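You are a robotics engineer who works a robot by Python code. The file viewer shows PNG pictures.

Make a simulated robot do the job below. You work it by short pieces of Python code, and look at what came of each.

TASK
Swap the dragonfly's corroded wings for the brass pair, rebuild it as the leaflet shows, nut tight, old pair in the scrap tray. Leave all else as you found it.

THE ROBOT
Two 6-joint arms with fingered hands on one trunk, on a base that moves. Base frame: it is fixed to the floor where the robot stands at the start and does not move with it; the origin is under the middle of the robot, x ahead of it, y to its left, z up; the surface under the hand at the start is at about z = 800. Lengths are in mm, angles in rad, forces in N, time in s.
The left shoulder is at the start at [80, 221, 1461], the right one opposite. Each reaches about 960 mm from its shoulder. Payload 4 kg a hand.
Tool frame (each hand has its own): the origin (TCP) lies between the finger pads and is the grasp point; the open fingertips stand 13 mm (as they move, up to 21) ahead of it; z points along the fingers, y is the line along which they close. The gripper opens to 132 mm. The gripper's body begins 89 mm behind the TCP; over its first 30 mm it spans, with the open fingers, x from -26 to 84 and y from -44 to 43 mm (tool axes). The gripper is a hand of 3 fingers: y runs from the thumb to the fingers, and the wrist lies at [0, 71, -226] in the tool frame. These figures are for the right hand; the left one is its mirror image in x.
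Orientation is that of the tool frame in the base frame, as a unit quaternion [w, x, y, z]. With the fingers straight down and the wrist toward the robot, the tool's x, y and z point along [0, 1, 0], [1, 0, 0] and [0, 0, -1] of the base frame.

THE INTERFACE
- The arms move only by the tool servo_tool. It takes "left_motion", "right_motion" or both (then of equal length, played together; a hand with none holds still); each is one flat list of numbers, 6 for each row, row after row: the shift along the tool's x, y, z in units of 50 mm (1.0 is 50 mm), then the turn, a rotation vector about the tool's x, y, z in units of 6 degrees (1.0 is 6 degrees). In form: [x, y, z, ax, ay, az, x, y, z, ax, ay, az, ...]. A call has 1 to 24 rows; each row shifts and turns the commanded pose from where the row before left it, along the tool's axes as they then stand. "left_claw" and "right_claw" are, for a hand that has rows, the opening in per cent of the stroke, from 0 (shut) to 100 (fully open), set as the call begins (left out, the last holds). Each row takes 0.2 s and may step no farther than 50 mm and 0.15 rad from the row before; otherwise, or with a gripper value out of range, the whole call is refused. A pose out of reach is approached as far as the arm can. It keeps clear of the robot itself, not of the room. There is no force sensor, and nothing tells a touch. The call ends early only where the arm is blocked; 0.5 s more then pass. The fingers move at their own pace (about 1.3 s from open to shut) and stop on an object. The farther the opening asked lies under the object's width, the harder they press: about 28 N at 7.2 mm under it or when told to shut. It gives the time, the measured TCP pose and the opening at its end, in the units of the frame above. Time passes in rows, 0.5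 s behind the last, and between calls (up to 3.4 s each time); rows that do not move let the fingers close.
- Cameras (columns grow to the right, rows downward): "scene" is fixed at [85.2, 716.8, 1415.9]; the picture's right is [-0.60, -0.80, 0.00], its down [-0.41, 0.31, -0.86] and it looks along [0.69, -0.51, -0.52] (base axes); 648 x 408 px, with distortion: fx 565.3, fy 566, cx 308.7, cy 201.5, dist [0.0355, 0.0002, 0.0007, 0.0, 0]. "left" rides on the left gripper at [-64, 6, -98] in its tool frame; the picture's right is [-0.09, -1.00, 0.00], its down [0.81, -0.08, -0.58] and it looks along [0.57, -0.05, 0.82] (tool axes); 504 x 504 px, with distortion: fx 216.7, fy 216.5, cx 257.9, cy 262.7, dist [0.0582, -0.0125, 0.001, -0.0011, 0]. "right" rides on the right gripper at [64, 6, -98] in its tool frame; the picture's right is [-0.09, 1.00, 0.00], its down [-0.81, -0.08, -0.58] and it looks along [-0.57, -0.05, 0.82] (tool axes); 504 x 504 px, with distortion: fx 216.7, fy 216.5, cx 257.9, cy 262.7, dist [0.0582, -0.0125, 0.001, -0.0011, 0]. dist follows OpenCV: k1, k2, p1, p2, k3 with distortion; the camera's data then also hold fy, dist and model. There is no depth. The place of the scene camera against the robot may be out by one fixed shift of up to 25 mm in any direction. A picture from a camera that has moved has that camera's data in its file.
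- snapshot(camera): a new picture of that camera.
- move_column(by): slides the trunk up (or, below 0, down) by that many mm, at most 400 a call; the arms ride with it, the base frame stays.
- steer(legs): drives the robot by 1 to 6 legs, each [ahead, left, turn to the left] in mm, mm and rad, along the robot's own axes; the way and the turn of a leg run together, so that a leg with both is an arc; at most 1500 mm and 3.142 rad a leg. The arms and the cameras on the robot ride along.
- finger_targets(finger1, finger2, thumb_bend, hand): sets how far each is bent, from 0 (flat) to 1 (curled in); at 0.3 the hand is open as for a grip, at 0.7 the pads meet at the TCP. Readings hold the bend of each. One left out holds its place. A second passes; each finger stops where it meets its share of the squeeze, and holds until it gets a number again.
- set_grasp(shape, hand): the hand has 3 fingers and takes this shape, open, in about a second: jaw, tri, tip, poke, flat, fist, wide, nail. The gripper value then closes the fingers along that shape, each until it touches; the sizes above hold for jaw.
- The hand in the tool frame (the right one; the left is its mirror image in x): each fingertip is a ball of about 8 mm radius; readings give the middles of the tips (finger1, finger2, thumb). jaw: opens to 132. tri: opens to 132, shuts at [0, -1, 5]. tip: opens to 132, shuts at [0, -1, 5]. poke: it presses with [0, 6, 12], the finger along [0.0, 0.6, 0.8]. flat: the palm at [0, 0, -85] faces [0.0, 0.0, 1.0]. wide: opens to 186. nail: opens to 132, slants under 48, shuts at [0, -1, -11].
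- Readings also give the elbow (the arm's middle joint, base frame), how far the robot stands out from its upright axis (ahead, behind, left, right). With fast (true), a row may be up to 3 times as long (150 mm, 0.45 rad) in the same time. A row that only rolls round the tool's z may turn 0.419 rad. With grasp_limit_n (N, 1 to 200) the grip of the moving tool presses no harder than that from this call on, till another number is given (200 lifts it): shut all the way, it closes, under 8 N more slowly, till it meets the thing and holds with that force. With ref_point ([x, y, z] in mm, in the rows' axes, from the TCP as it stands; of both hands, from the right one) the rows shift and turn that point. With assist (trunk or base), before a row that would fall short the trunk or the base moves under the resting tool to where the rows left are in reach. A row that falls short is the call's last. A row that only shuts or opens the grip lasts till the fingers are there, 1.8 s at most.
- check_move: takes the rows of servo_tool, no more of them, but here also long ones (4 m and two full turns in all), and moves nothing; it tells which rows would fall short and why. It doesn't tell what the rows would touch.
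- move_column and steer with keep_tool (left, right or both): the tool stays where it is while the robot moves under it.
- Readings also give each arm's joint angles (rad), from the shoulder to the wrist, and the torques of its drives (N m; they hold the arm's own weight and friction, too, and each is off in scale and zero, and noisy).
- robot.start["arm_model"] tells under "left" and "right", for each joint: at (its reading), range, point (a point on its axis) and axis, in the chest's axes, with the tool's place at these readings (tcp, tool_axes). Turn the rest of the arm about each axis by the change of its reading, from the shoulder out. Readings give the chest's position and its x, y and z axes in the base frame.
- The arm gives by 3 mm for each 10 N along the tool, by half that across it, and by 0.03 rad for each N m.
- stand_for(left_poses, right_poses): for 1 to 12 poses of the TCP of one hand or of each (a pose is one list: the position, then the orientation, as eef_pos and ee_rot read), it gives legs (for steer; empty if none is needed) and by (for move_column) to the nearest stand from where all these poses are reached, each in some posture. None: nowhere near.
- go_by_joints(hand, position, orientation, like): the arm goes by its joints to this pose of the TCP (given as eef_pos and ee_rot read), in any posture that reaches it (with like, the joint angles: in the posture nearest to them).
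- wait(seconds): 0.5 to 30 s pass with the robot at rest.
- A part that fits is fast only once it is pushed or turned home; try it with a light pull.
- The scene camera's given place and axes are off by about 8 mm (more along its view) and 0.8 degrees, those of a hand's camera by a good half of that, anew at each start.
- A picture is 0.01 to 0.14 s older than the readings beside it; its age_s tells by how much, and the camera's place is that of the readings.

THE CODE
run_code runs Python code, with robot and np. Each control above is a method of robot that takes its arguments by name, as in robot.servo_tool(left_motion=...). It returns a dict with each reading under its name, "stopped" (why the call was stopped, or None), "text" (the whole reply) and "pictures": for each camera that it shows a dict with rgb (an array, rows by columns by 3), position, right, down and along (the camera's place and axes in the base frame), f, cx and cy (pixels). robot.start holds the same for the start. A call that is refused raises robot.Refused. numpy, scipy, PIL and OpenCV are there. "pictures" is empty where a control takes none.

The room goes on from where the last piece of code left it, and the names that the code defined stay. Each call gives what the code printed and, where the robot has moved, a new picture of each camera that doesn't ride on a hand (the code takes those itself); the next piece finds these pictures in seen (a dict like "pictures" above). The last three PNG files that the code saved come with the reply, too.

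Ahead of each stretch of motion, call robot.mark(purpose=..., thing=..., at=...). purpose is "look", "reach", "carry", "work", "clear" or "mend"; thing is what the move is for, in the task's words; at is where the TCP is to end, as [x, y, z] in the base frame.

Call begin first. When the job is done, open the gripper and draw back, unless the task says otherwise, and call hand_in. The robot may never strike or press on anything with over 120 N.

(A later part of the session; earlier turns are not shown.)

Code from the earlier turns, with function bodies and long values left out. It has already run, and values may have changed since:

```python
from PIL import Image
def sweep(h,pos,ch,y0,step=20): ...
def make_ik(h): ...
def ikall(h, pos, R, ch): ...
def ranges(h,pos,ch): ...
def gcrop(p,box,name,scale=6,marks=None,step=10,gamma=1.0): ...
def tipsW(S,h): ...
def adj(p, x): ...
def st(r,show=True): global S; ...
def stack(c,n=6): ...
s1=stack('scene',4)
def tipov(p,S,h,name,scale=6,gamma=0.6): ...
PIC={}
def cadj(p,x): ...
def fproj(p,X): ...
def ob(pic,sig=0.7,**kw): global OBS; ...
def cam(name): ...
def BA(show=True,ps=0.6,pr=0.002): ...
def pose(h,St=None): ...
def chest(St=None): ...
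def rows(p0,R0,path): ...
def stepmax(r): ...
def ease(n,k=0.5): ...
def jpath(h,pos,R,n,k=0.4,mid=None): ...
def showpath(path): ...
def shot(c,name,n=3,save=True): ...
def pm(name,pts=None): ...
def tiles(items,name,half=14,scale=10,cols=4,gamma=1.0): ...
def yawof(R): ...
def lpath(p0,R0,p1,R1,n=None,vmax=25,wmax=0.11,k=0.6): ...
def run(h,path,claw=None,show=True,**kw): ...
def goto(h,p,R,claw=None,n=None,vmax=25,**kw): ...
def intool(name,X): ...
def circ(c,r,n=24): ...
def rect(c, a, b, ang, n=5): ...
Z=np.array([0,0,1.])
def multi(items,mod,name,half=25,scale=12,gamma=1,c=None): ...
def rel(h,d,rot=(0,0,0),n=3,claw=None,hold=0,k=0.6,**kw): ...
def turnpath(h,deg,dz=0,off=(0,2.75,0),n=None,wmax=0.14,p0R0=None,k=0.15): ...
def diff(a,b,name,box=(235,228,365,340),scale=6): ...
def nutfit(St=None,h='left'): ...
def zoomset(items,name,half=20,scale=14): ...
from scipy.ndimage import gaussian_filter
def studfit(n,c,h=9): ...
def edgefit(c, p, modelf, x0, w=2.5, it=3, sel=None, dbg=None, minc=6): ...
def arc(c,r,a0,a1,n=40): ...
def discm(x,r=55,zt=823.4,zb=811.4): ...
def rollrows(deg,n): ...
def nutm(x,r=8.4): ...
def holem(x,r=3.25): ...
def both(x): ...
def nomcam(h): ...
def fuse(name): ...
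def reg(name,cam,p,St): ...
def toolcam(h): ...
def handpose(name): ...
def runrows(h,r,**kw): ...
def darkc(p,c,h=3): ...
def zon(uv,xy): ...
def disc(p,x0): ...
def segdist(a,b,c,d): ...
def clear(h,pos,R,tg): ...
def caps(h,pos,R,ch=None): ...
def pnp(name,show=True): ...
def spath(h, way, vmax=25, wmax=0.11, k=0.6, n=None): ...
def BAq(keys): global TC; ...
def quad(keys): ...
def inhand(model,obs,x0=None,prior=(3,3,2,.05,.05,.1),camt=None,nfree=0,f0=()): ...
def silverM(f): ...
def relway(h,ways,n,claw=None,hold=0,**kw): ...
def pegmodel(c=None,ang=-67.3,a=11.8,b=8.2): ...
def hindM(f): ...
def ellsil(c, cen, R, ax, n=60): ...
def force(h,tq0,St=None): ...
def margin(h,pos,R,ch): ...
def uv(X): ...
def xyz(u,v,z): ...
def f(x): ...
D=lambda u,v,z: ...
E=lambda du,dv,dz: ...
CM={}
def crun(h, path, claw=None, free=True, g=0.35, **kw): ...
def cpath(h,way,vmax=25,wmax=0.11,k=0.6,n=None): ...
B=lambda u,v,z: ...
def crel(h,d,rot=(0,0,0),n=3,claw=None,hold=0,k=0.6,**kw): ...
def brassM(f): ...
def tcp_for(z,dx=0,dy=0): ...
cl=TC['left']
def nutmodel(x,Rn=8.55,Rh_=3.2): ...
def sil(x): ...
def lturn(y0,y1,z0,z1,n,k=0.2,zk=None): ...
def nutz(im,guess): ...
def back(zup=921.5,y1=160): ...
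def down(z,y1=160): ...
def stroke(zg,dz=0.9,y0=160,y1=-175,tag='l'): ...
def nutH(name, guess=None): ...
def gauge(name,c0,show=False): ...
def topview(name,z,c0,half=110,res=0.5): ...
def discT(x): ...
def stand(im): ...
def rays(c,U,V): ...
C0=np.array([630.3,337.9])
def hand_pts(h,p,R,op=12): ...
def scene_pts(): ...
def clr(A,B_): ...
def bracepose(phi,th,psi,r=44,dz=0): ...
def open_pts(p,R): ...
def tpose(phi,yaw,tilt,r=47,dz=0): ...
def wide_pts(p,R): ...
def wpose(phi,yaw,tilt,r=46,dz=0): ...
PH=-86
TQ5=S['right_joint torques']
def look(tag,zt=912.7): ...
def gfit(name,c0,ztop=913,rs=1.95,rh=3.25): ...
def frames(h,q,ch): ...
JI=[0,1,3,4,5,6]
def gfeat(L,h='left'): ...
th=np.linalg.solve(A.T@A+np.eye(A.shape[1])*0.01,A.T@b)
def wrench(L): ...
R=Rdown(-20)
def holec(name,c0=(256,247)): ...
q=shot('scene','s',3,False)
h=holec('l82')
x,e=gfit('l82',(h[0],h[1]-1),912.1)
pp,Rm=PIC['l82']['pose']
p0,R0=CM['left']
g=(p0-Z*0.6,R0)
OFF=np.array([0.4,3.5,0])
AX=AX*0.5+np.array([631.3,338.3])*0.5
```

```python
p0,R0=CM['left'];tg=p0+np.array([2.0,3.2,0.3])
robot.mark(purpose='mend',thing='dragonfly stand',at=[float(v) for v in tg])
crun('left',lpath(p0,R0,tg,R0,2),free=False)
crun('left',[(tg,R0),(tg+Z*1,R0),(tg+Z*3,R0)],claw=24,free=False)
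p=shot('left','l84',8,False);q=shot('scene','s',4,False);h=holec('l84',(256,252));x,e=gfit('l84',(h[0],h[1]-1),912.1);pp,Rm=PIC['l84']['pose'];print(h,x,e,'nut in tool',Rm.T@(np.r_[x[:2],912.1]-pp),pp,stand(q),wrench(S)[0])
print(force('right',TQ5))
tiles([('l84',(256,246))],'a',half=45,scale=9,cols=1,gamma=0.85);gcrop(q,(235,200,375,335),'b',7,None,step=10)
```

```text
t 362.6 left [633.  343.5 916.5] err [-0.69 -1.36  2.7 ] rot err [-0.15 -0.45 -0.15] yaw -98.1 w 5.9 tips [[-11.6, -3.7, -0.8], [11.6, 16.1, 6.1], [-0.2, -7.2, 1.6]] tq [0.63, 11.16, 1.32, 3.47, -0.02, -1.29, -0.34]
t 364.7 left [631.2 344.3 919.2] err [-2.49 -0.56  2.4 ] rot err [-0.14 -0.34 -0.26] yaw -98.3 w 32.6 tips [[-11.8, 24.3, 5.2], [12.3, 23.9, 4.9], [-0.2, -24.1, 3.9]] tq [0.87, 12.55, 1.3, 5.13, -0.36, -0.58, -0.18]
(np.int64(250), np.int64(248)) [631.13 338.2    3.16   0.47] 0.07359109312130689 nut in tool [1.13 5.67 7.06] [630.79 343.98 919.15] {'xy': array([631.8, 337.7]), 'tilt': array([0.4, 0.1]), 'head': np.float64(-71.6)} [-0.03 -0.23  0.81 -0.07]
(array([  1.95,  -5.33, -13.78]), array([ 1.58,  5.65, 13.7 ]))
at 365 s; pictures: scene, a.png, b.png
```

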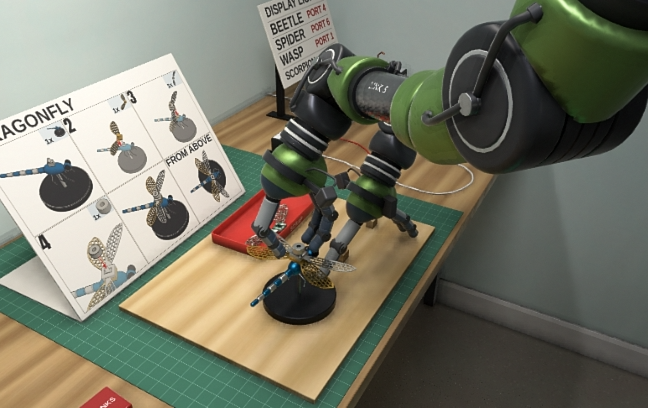

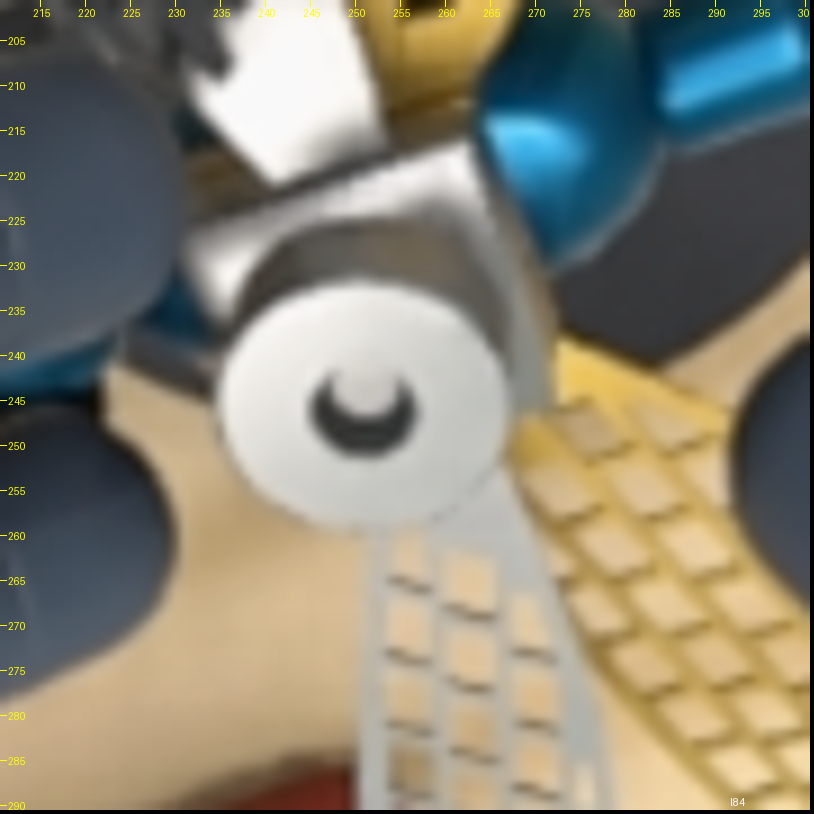

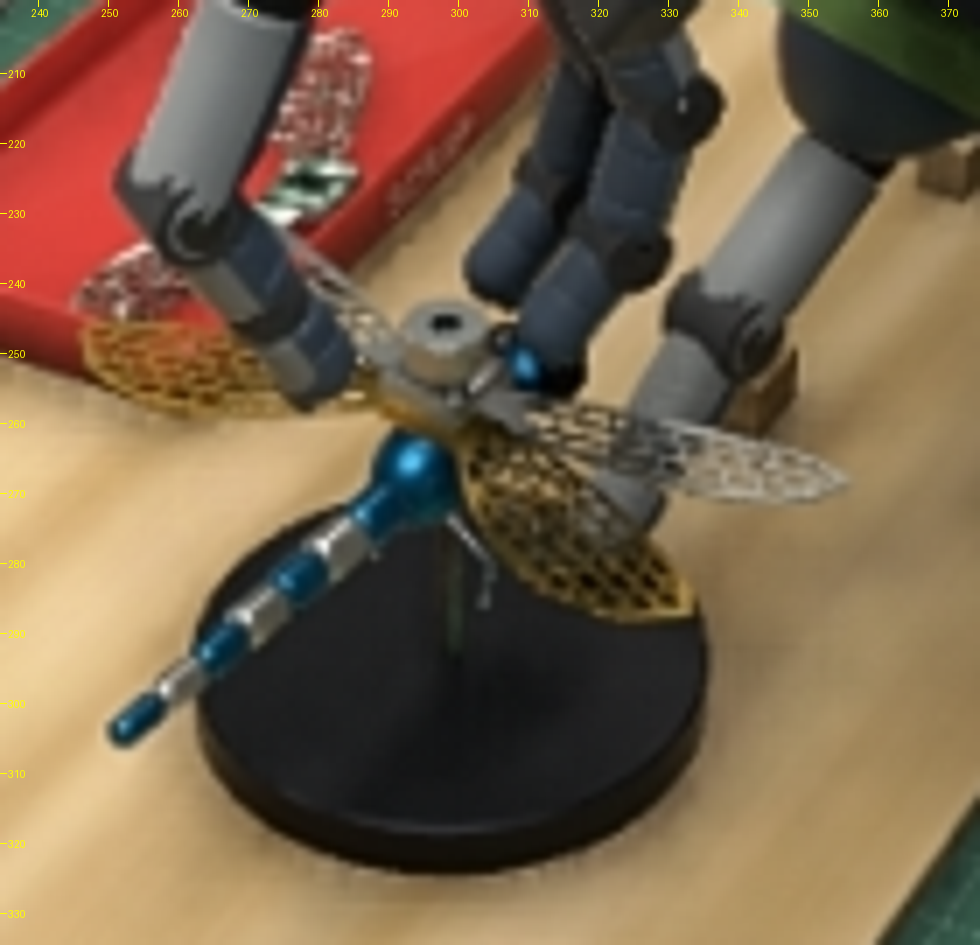

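```python
p0,R0=CM['left'];g=p0+R0@np.array([0.9,2.6,4.9])
robot.mark(purpose='work',thing='nut',at=[631.5,341.0,914.5])
crun('left',lpath(p0,R0,g,R0,2),claw=17,free=False)
p=shot('left','l85',6,False);h=holec('l85',(256,250));x,e=gfit('l85',(h[0],h[1]-1),912.1);pp,Rm=PIC['l85']['pose'];print(h,x,e,'nut in tool',Rm.T@(np.r_[x[:2],912.1]-pp),pp,wrench(S)[0])
# size-based depth of the nut's top in the hand
xo,n,r=edgefit(cl,p,lambda x:arc(x[:3],8.6,-150,150,40),list(Rm.T@(np.r_[x[:2],912.1]-pp)),w=2,it=4);print('rim fit',xo,n,r)
tiles([('l85',(256,246))],'a',half=40,scale=9,cols=1,gamma=0.85)
```

```text
t 365.7 left [632.5 341.6 913.9] err [-1.72 -0.56  2.  ] rot err [-0.14 -0.34 -0.26] yaw -98.3 w 21.5 tips [[-11.4, 17.2, 3.7], [12.1, 16.6, 4.9], [-0.1, -17.4, 2.4]] tq [1.23, 12.43, 1.64, 6.0, -0.36, -0.8, -0.18]
(np.int64(255), np.int64(253)) [632.3  338.68   3.07   0.45] 0.08618442046281838 nut in tool [0.57 3.52 2.21] [632.23 342.24 914.3 ] [-0.73 -0.16  2.03  0.02]
rim fit [0.36 3.53 1.95] 37 0.10918354772219611
at 366 s; pictures: scene, a.png
```

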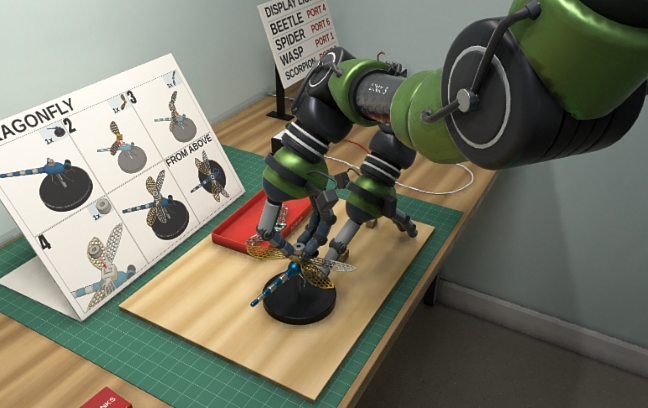

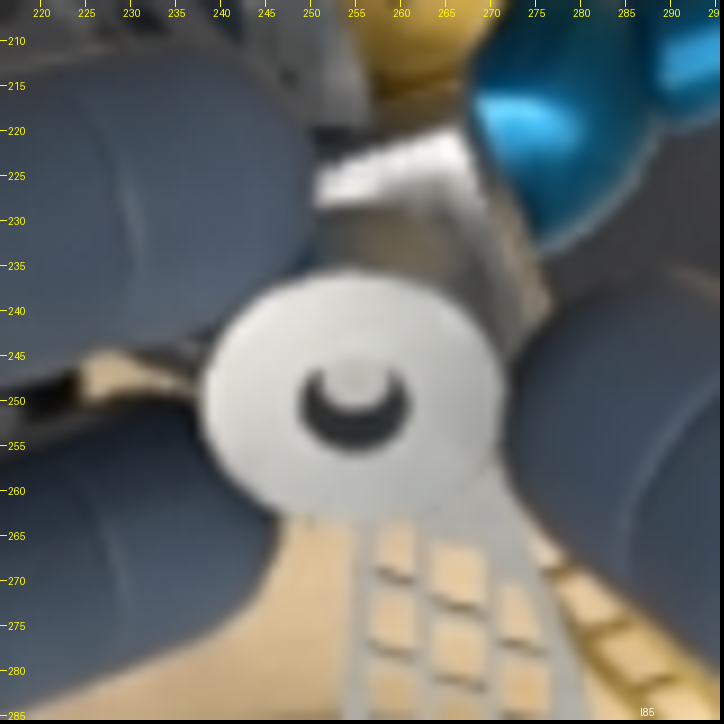

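```python
p0,R0=CM['left'];OFF=np.array([0.2,3.4,0]);AX=(p0+R0@OFF)[:2];print(AX)
crun('left',[(p0,R0)]*2,claw=2,free=False);print(wrench(S)[0],nutfit())
f=np.array(S['left_fingertips'])
if abs(f[0,1]-f[1,1])<5:
    crun('left',lturn(-98,-128,p0[2],p0[2],6,k=0.3),free=False);print(wrench(S)[0])
q23=look('l86',912.1)
```

```text
[633.94 338.76]
t 367.8 left [633.1 340.4 913.7] err [-1.12 -1.76  1.8 ] rot err [-0.47 -0.2  -0.15] yaw -98.1 w 11.9 tips [[-11.1, 11.6, 4.0], [11.4, 13.1, 5.1], [0.5, -10.7, 2.3]] tq [1.08, 13.86, 1.13, 6.14, -1.0, -0.8, -0.13]
Traceback (most recent call last):
  File "code198", line 2, in <module>
    crun('left',[(p0,R0)]*2,claw=2,free=False);print(wrench(S)[0],nutfit())
                                                     ~~~~~~^^^
  File "code191", line 33, in wrench
    J=np.array([np.r_[np.cross(F[j][0],c-F[j][1]),F[j][0][2]] for j in JI]);s=r.std(0)
                                                                              ~~~~~^^^
numpy.exceptions.AxisError: axis 0 is out of bounds for array of dimension 0
at 368 s; pictures: scene
```

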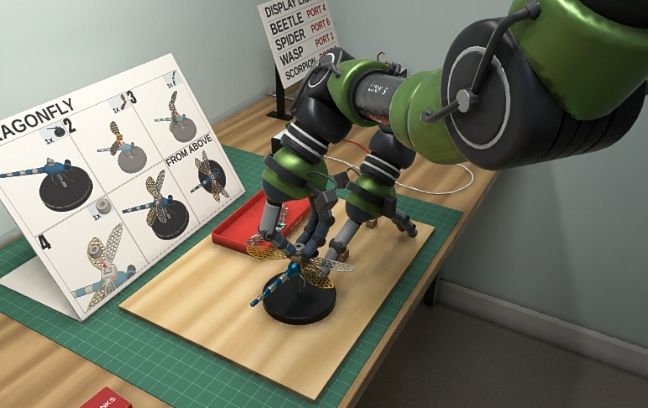

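```python
SW=np.array([0.47,0.49,0.51,0.08,0.11,0.08]);THG=th.copy()
def wrench(L):
    A,F=gfeat(L);d=np.array(L['left_joint torques'])[JI]-A@THG;p,R=pose('left',L);c=(p+R@np.array([0,3,4.]))/1000
    J=np.array([np.r_[np.cross(F[j][0],c-F[j][1]),F[j][0][2]] for j in JI]);Jw=J/SW[:,None];return np.linalg.lstsq(Jw,d/SW,rcond=None)[0],None
print(wrench(S)[0],nutfit())
crun('left',lturn(-98,-128,p0[2],p0[2],6,k=0.3),free=False);print(wrench(S)[0])
q23=look('l86',912.1)
```

```text
[ 0.03  1.54  4.35 -0.05] (array([0.73, 3.59]), np.float64(14.29072103710126))
t 369.6 left [635.7 338.9 914. ] err [-0.18 -2.66  2.1 ] rot err [-0.15 -0.07 -0.07] yaw -128.1 w 11.2 tips [[-12.1, 12.4, 5.1], [12.2, 10.2, 5.2], [0.5, -10.7, 2.3]] tq [1.56, 10.86, 1.72, 6.74, -1.25, -1.38, -0.59]
[-4.01  3.5   7.12 -0.01]
l86 fused [635.31 339.24 914.32] nut in tool [-0.85  3.1   2.22] DEPTH 3.09 0.085 {'xy': array([632.9, 338.1]), 'tilt': array([0.6, 0. ]), 'head': np.float64(-73.1)} fit (array([-0.64,  3.66]), np.float64(14.409087362975116))
at 370 s; pictures: scene, a.png, b.png
```

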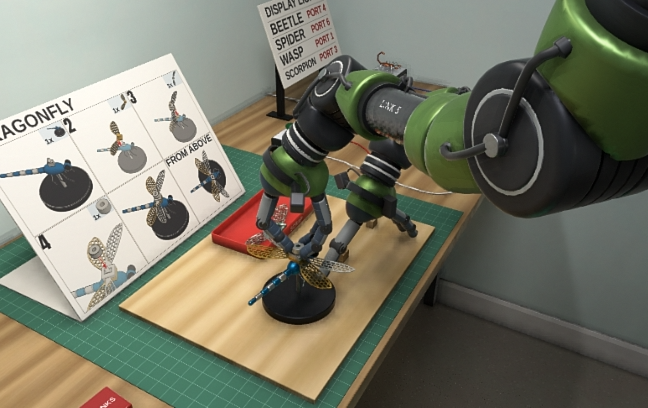

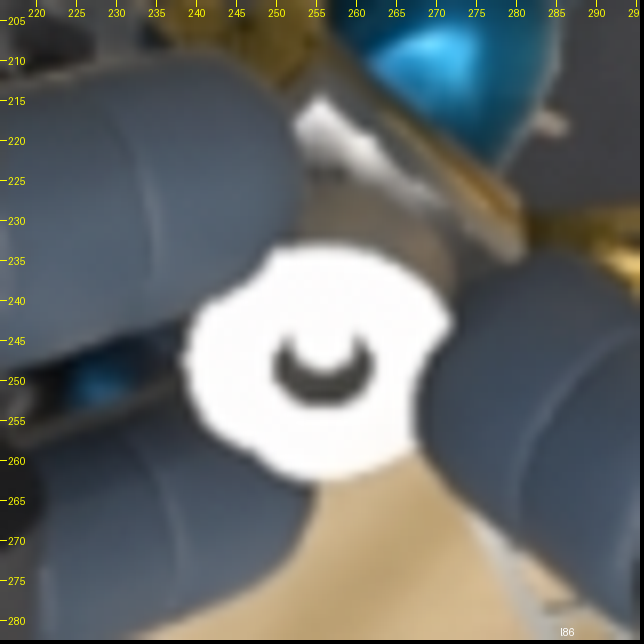

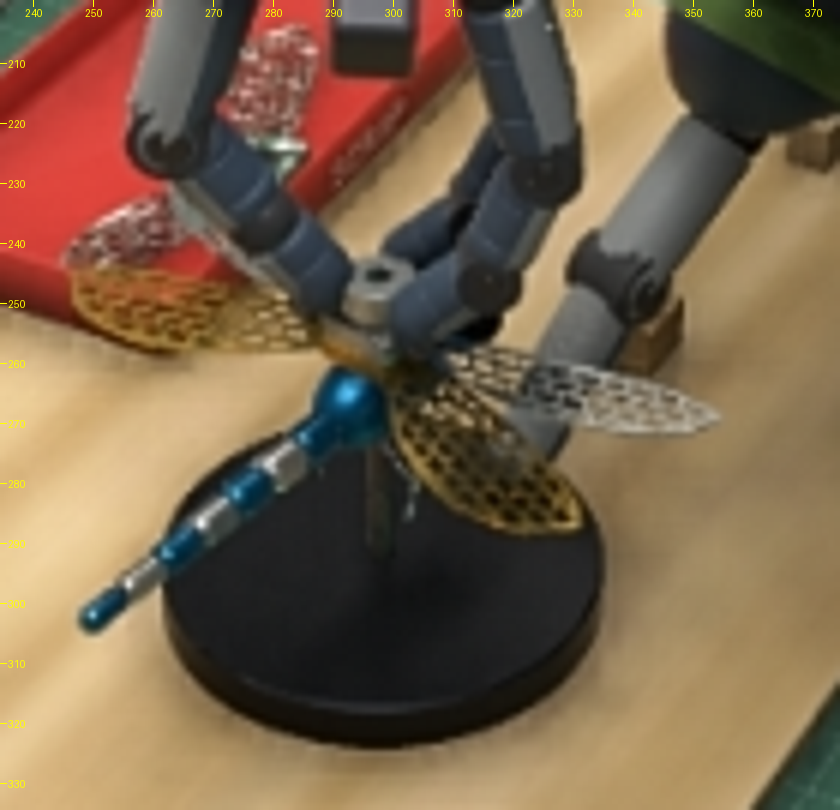

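```python
p0,R0=CM['left']
robot.mark(purpose='clear',thing='nut',at=[600,500,1030])
crun('left',[(p0,R0),(p0+Z*2,R0),(p0+Z*12,R0),(p0+Z*28,R0)],claw=30,free=False)
p=shot('left','l87',6,False);h=holec('l87',(258,224));x,e=gfit('l87',(h[0],h[1]-1),912.1);print(h,x,e)
pl=cpath('left',[(p0+np.array([-4,25,70]),R0),(np.array([600,500,1030.]),R0)],n=13,k=0.6)
pr0,Rr0=CM['right']
pr=cpath('right',[(wpose(PH,PH,-1.5,r=45,dz=4)[0],Rr0),(wpose(PH,PH,-1.5,r=62,dz=26)[0],Rr0),(wpose(PH,PH,-1.5,r=105,dz=85)[0],Rr0),(wpose(PH,PH,-1.5,r=135,dz=175)[0],Rr0)],n=13,k=0.6)
C0_old=C0.copy();C0=np.array([632.9,338.1]);HD=-73.1;SP=scene_pts();C0=C0_old
for a,b in zip(pl,pr):
    A=wide_pts(*b);Lh=open_pts(*a)
    print(a[0].round(0),b[0].round(0),round(clr(A,SP)),round(clr(Lh,SP)),round(clr(A,Lh)),margin('left',*a,chest()) is not None,margin('right',*b,chest()) is not None)
print(stepmax(rows(*CM['left'],pl)),stepmax(rows(*CM['right'],pr)))
tiles([('l87',(258,222))],'a',half=45,scale=9,cols=1,gamma=0.9)
```

```text
t 371.8 left [634.3 343.  942.7] err [-1.58  1.44  2.8 ] rot err [ 0.11 -0.04 -0.07] yaw -128.1 w 40.3 tips [[-11.6, 27.9, 5.0], [11.7, 27.9, 5.5], [0.2, -28.3, 3.9]] tq [1.63, 11.22, 1.47, 6.04, -0.2, -0.51, -0.17]
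(np.int64(255), np.int64(230)) [632.82 338.79   3.11   0.48] 0.0648317690420894
[636. 344. 946.] [641. 191. 818.] 17 32 31 True True
[635. 348. 955.] [641. 190. 826.] 14 41 36 True True
[634. 353. 966.] [641. 184. 836.] 14 52 47 True True
[633. 361. 977.] [642. 173. 848.] 20 62 65 True True
[631. 372. 986.] [643. 162. 863.] 25 72 81 True True
[628. 385. 995.] [644. 148. 880.] 38 81 97 True True
[ 625.  401. 1004.] [645. 135. 898.] 55 90 117 True True
[ 621.  418. 1012.] [645. 125. 918.] 72 101 136 True True
[ 616.  437. 1018.] [646. 117. 937.] 89 112 157 True True
[ 611.  456. 1023.] [646. 111. 956.] 106 122 177 True True
[ 607.  474. 1027.] [647. 106. 973.] 122 131 196 True True
[ 603.  489. 1029.] [647. 102. 987.] 134 134 213 True True
[ 600.  500. 1030.] [647. 100. 997.] 142 136 225 True True
(np.float64(20.620327040413972), np.float64(0.0)) (np.float64(22.698142753906453), np.float64(1.1016657232854842e-17))
at 372 s; pictures: scene, a.png
```

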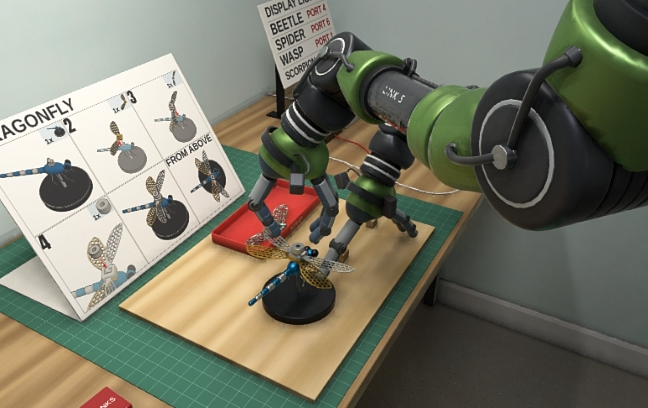

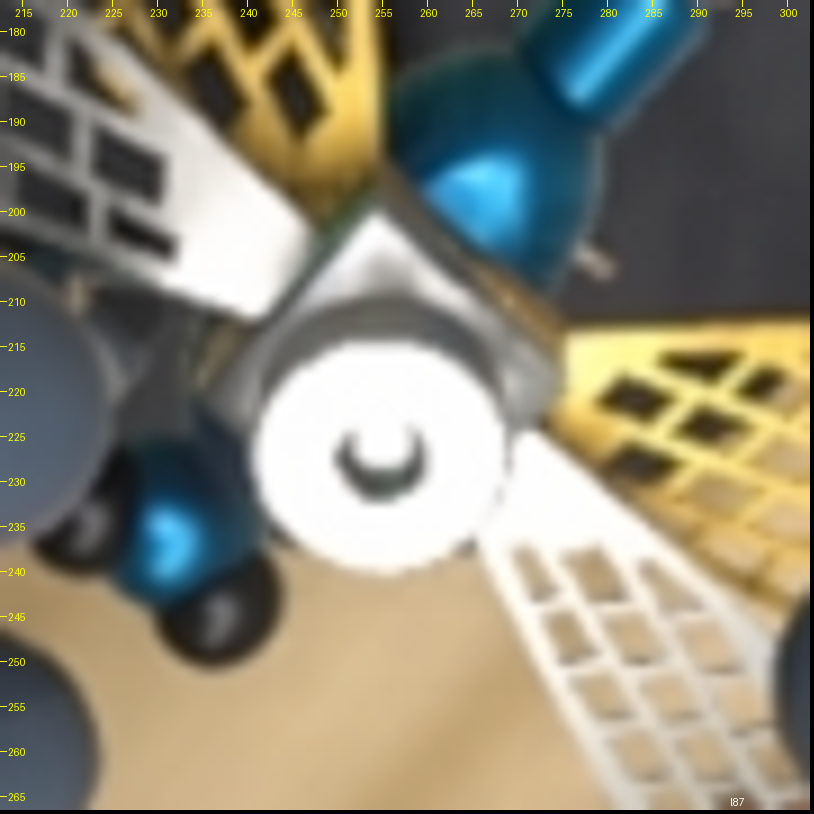

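```python
st(robot.servo_tool(left_motion=rows(*CM['left'],pl),right_motion=rows(*CM['right'],pr),left_claw=100))
CM['left']=list(pl[-1]);CM['right']=list(pr[-1])
qf=shot('scene','sf',5,False);pl_=shot('left','l88',3,False);pr_=shot('right','r55',3,False);print(stand(qf))
W=Image.new('RGB',(1300,820*2))
a=gcrop(s1,(0,0,648,408),None,2,None,step=100);b=gcrop(qf,(0,0,648,408),None,2,None,step=100);W.paste(a,(0,0));W.paste(b,(0,820));W.save('a.png')
gcrop(pl_,(0,0,504,504),'b',2,None,step=50)
gcrop(qf,(200,170,400,335),'c',6,None,step=20)
```

```text
t 374.8 stopped None base [156.3, 175.2, 0.408] chest [157.8, 179.2, 1585.3]
left [599.5, 499.9, 1031.2] yaw -128.1 z [0.002, -0.001, -1.0] w 131.8 jaw q [-0.339, 0.089, 0.0, 1.717, -0.513, -1.325, -2.306]
right [646.3, 100.2, 996.6] yaw -86.2 z [0.001, -0.026, -1.0] w 185.3 wide q [0.333, -0.131, 0.0, 1.862, 0.679, -1.689, 1.681]
{'xy': array([632.7, 338.2]), 'tilt': array([0.8, 0.2]), 'head': np.float64(-72.9)}
at 375 s; pictures: scene, a.png, b.png, c.png
```

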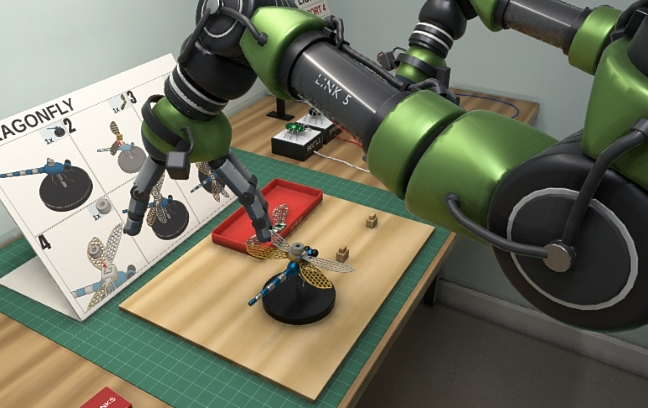

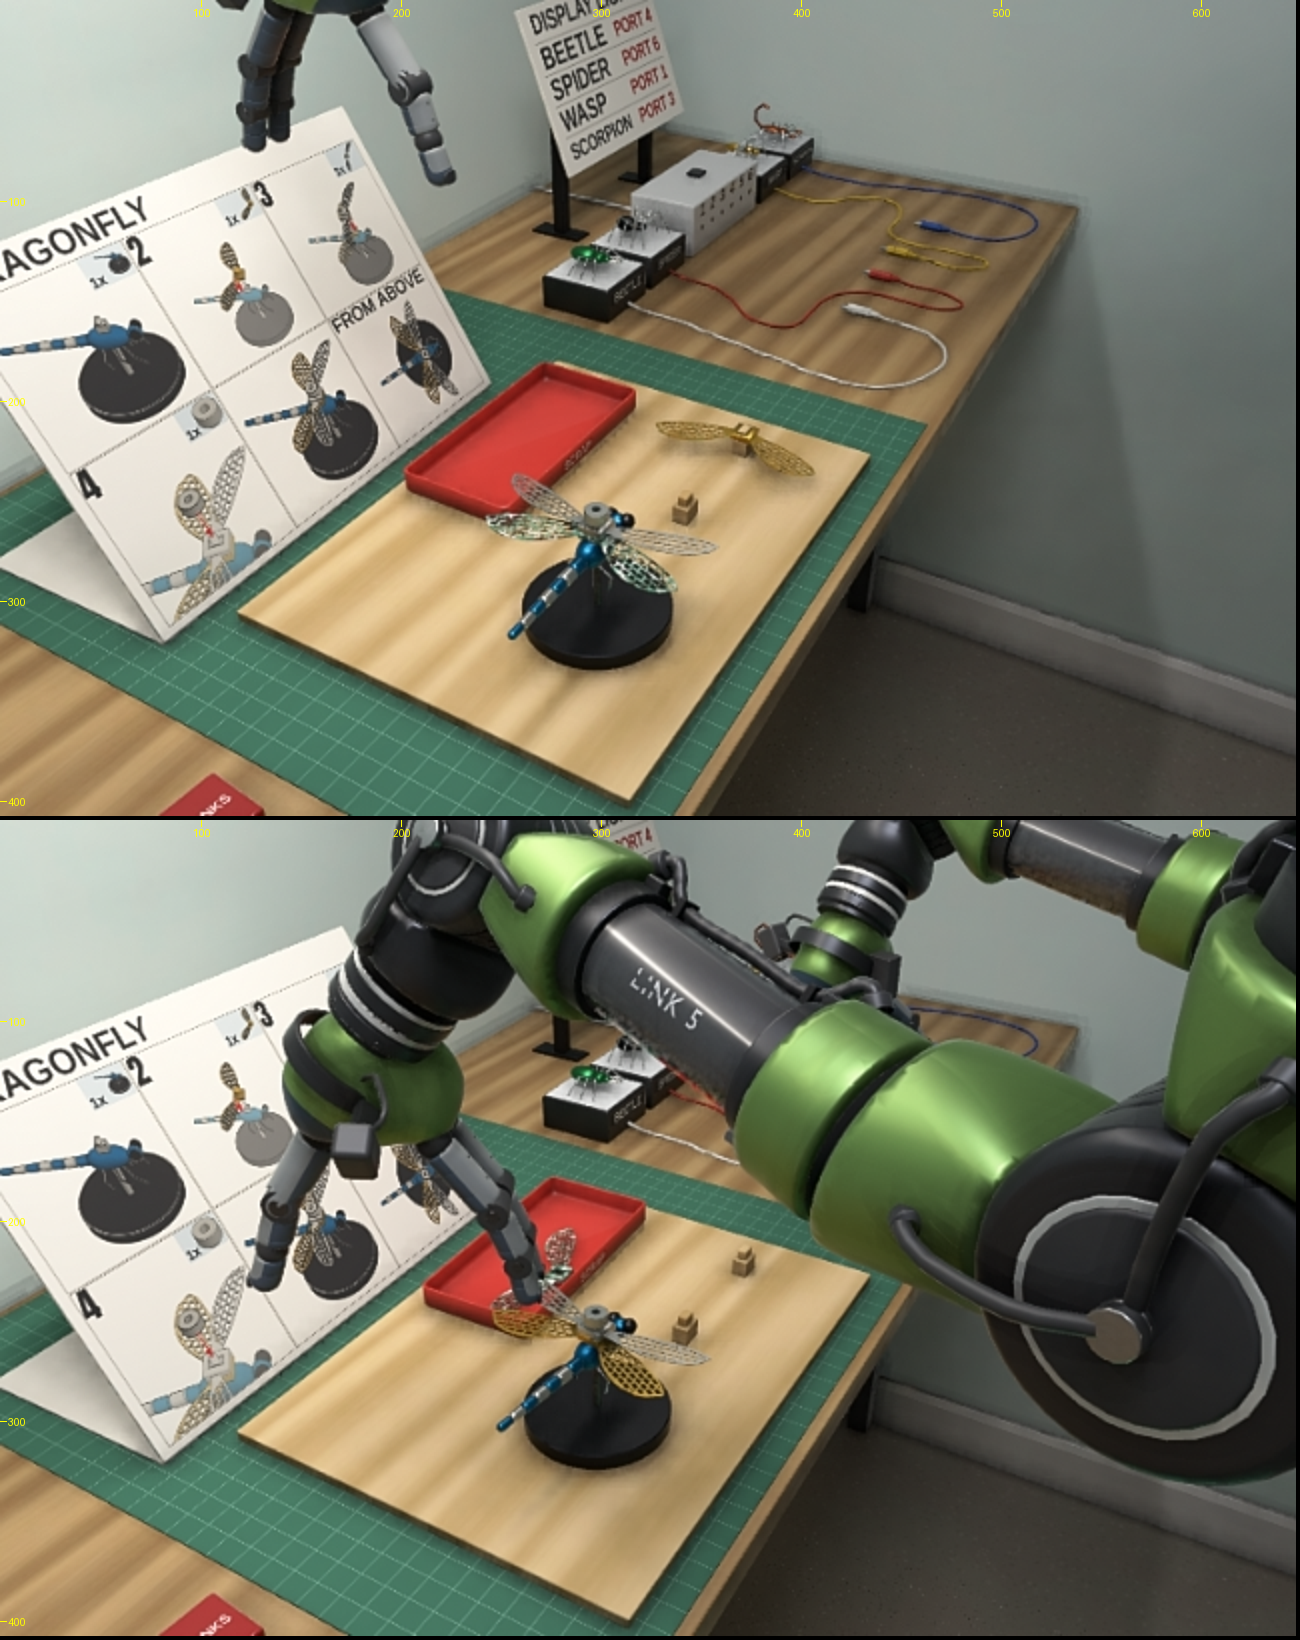

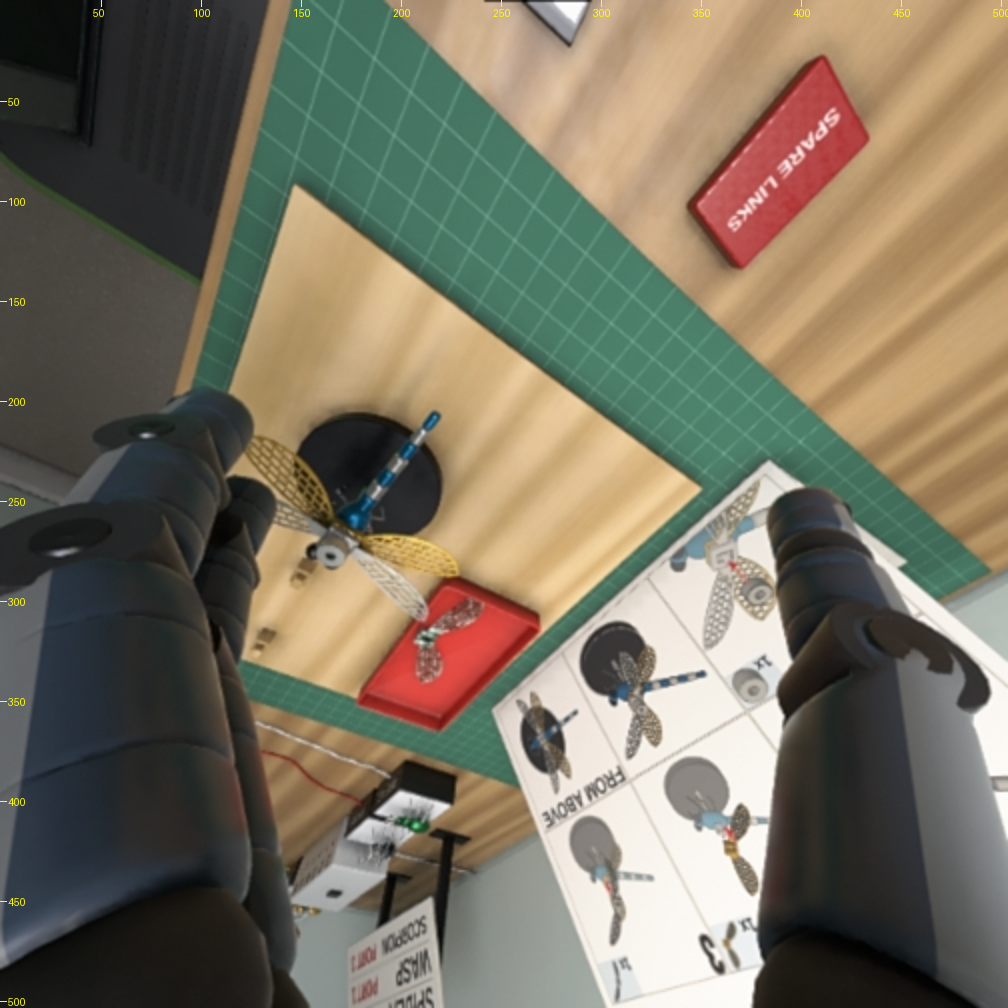

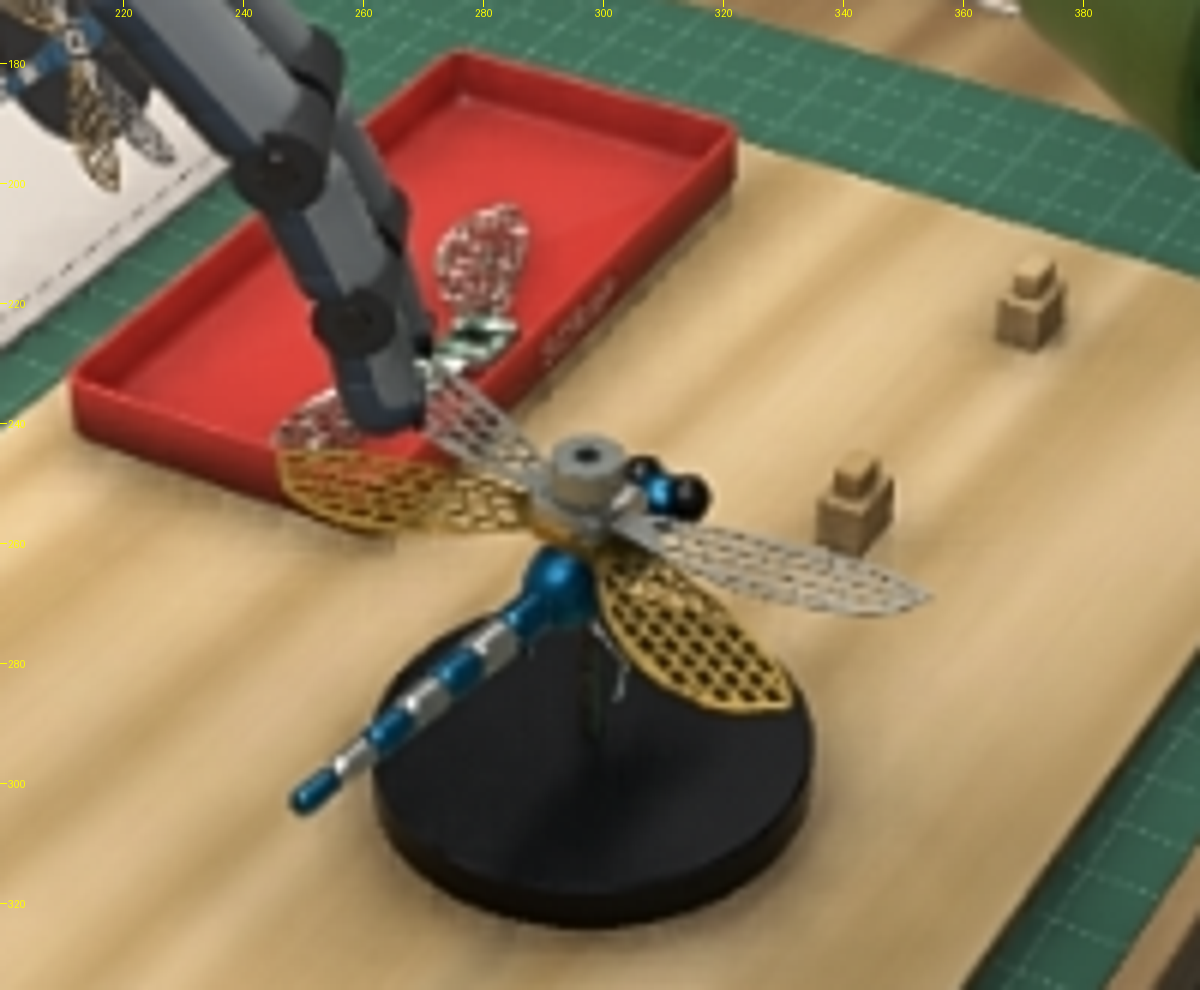

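Request:
hand_in()

```text
Handed in.
```

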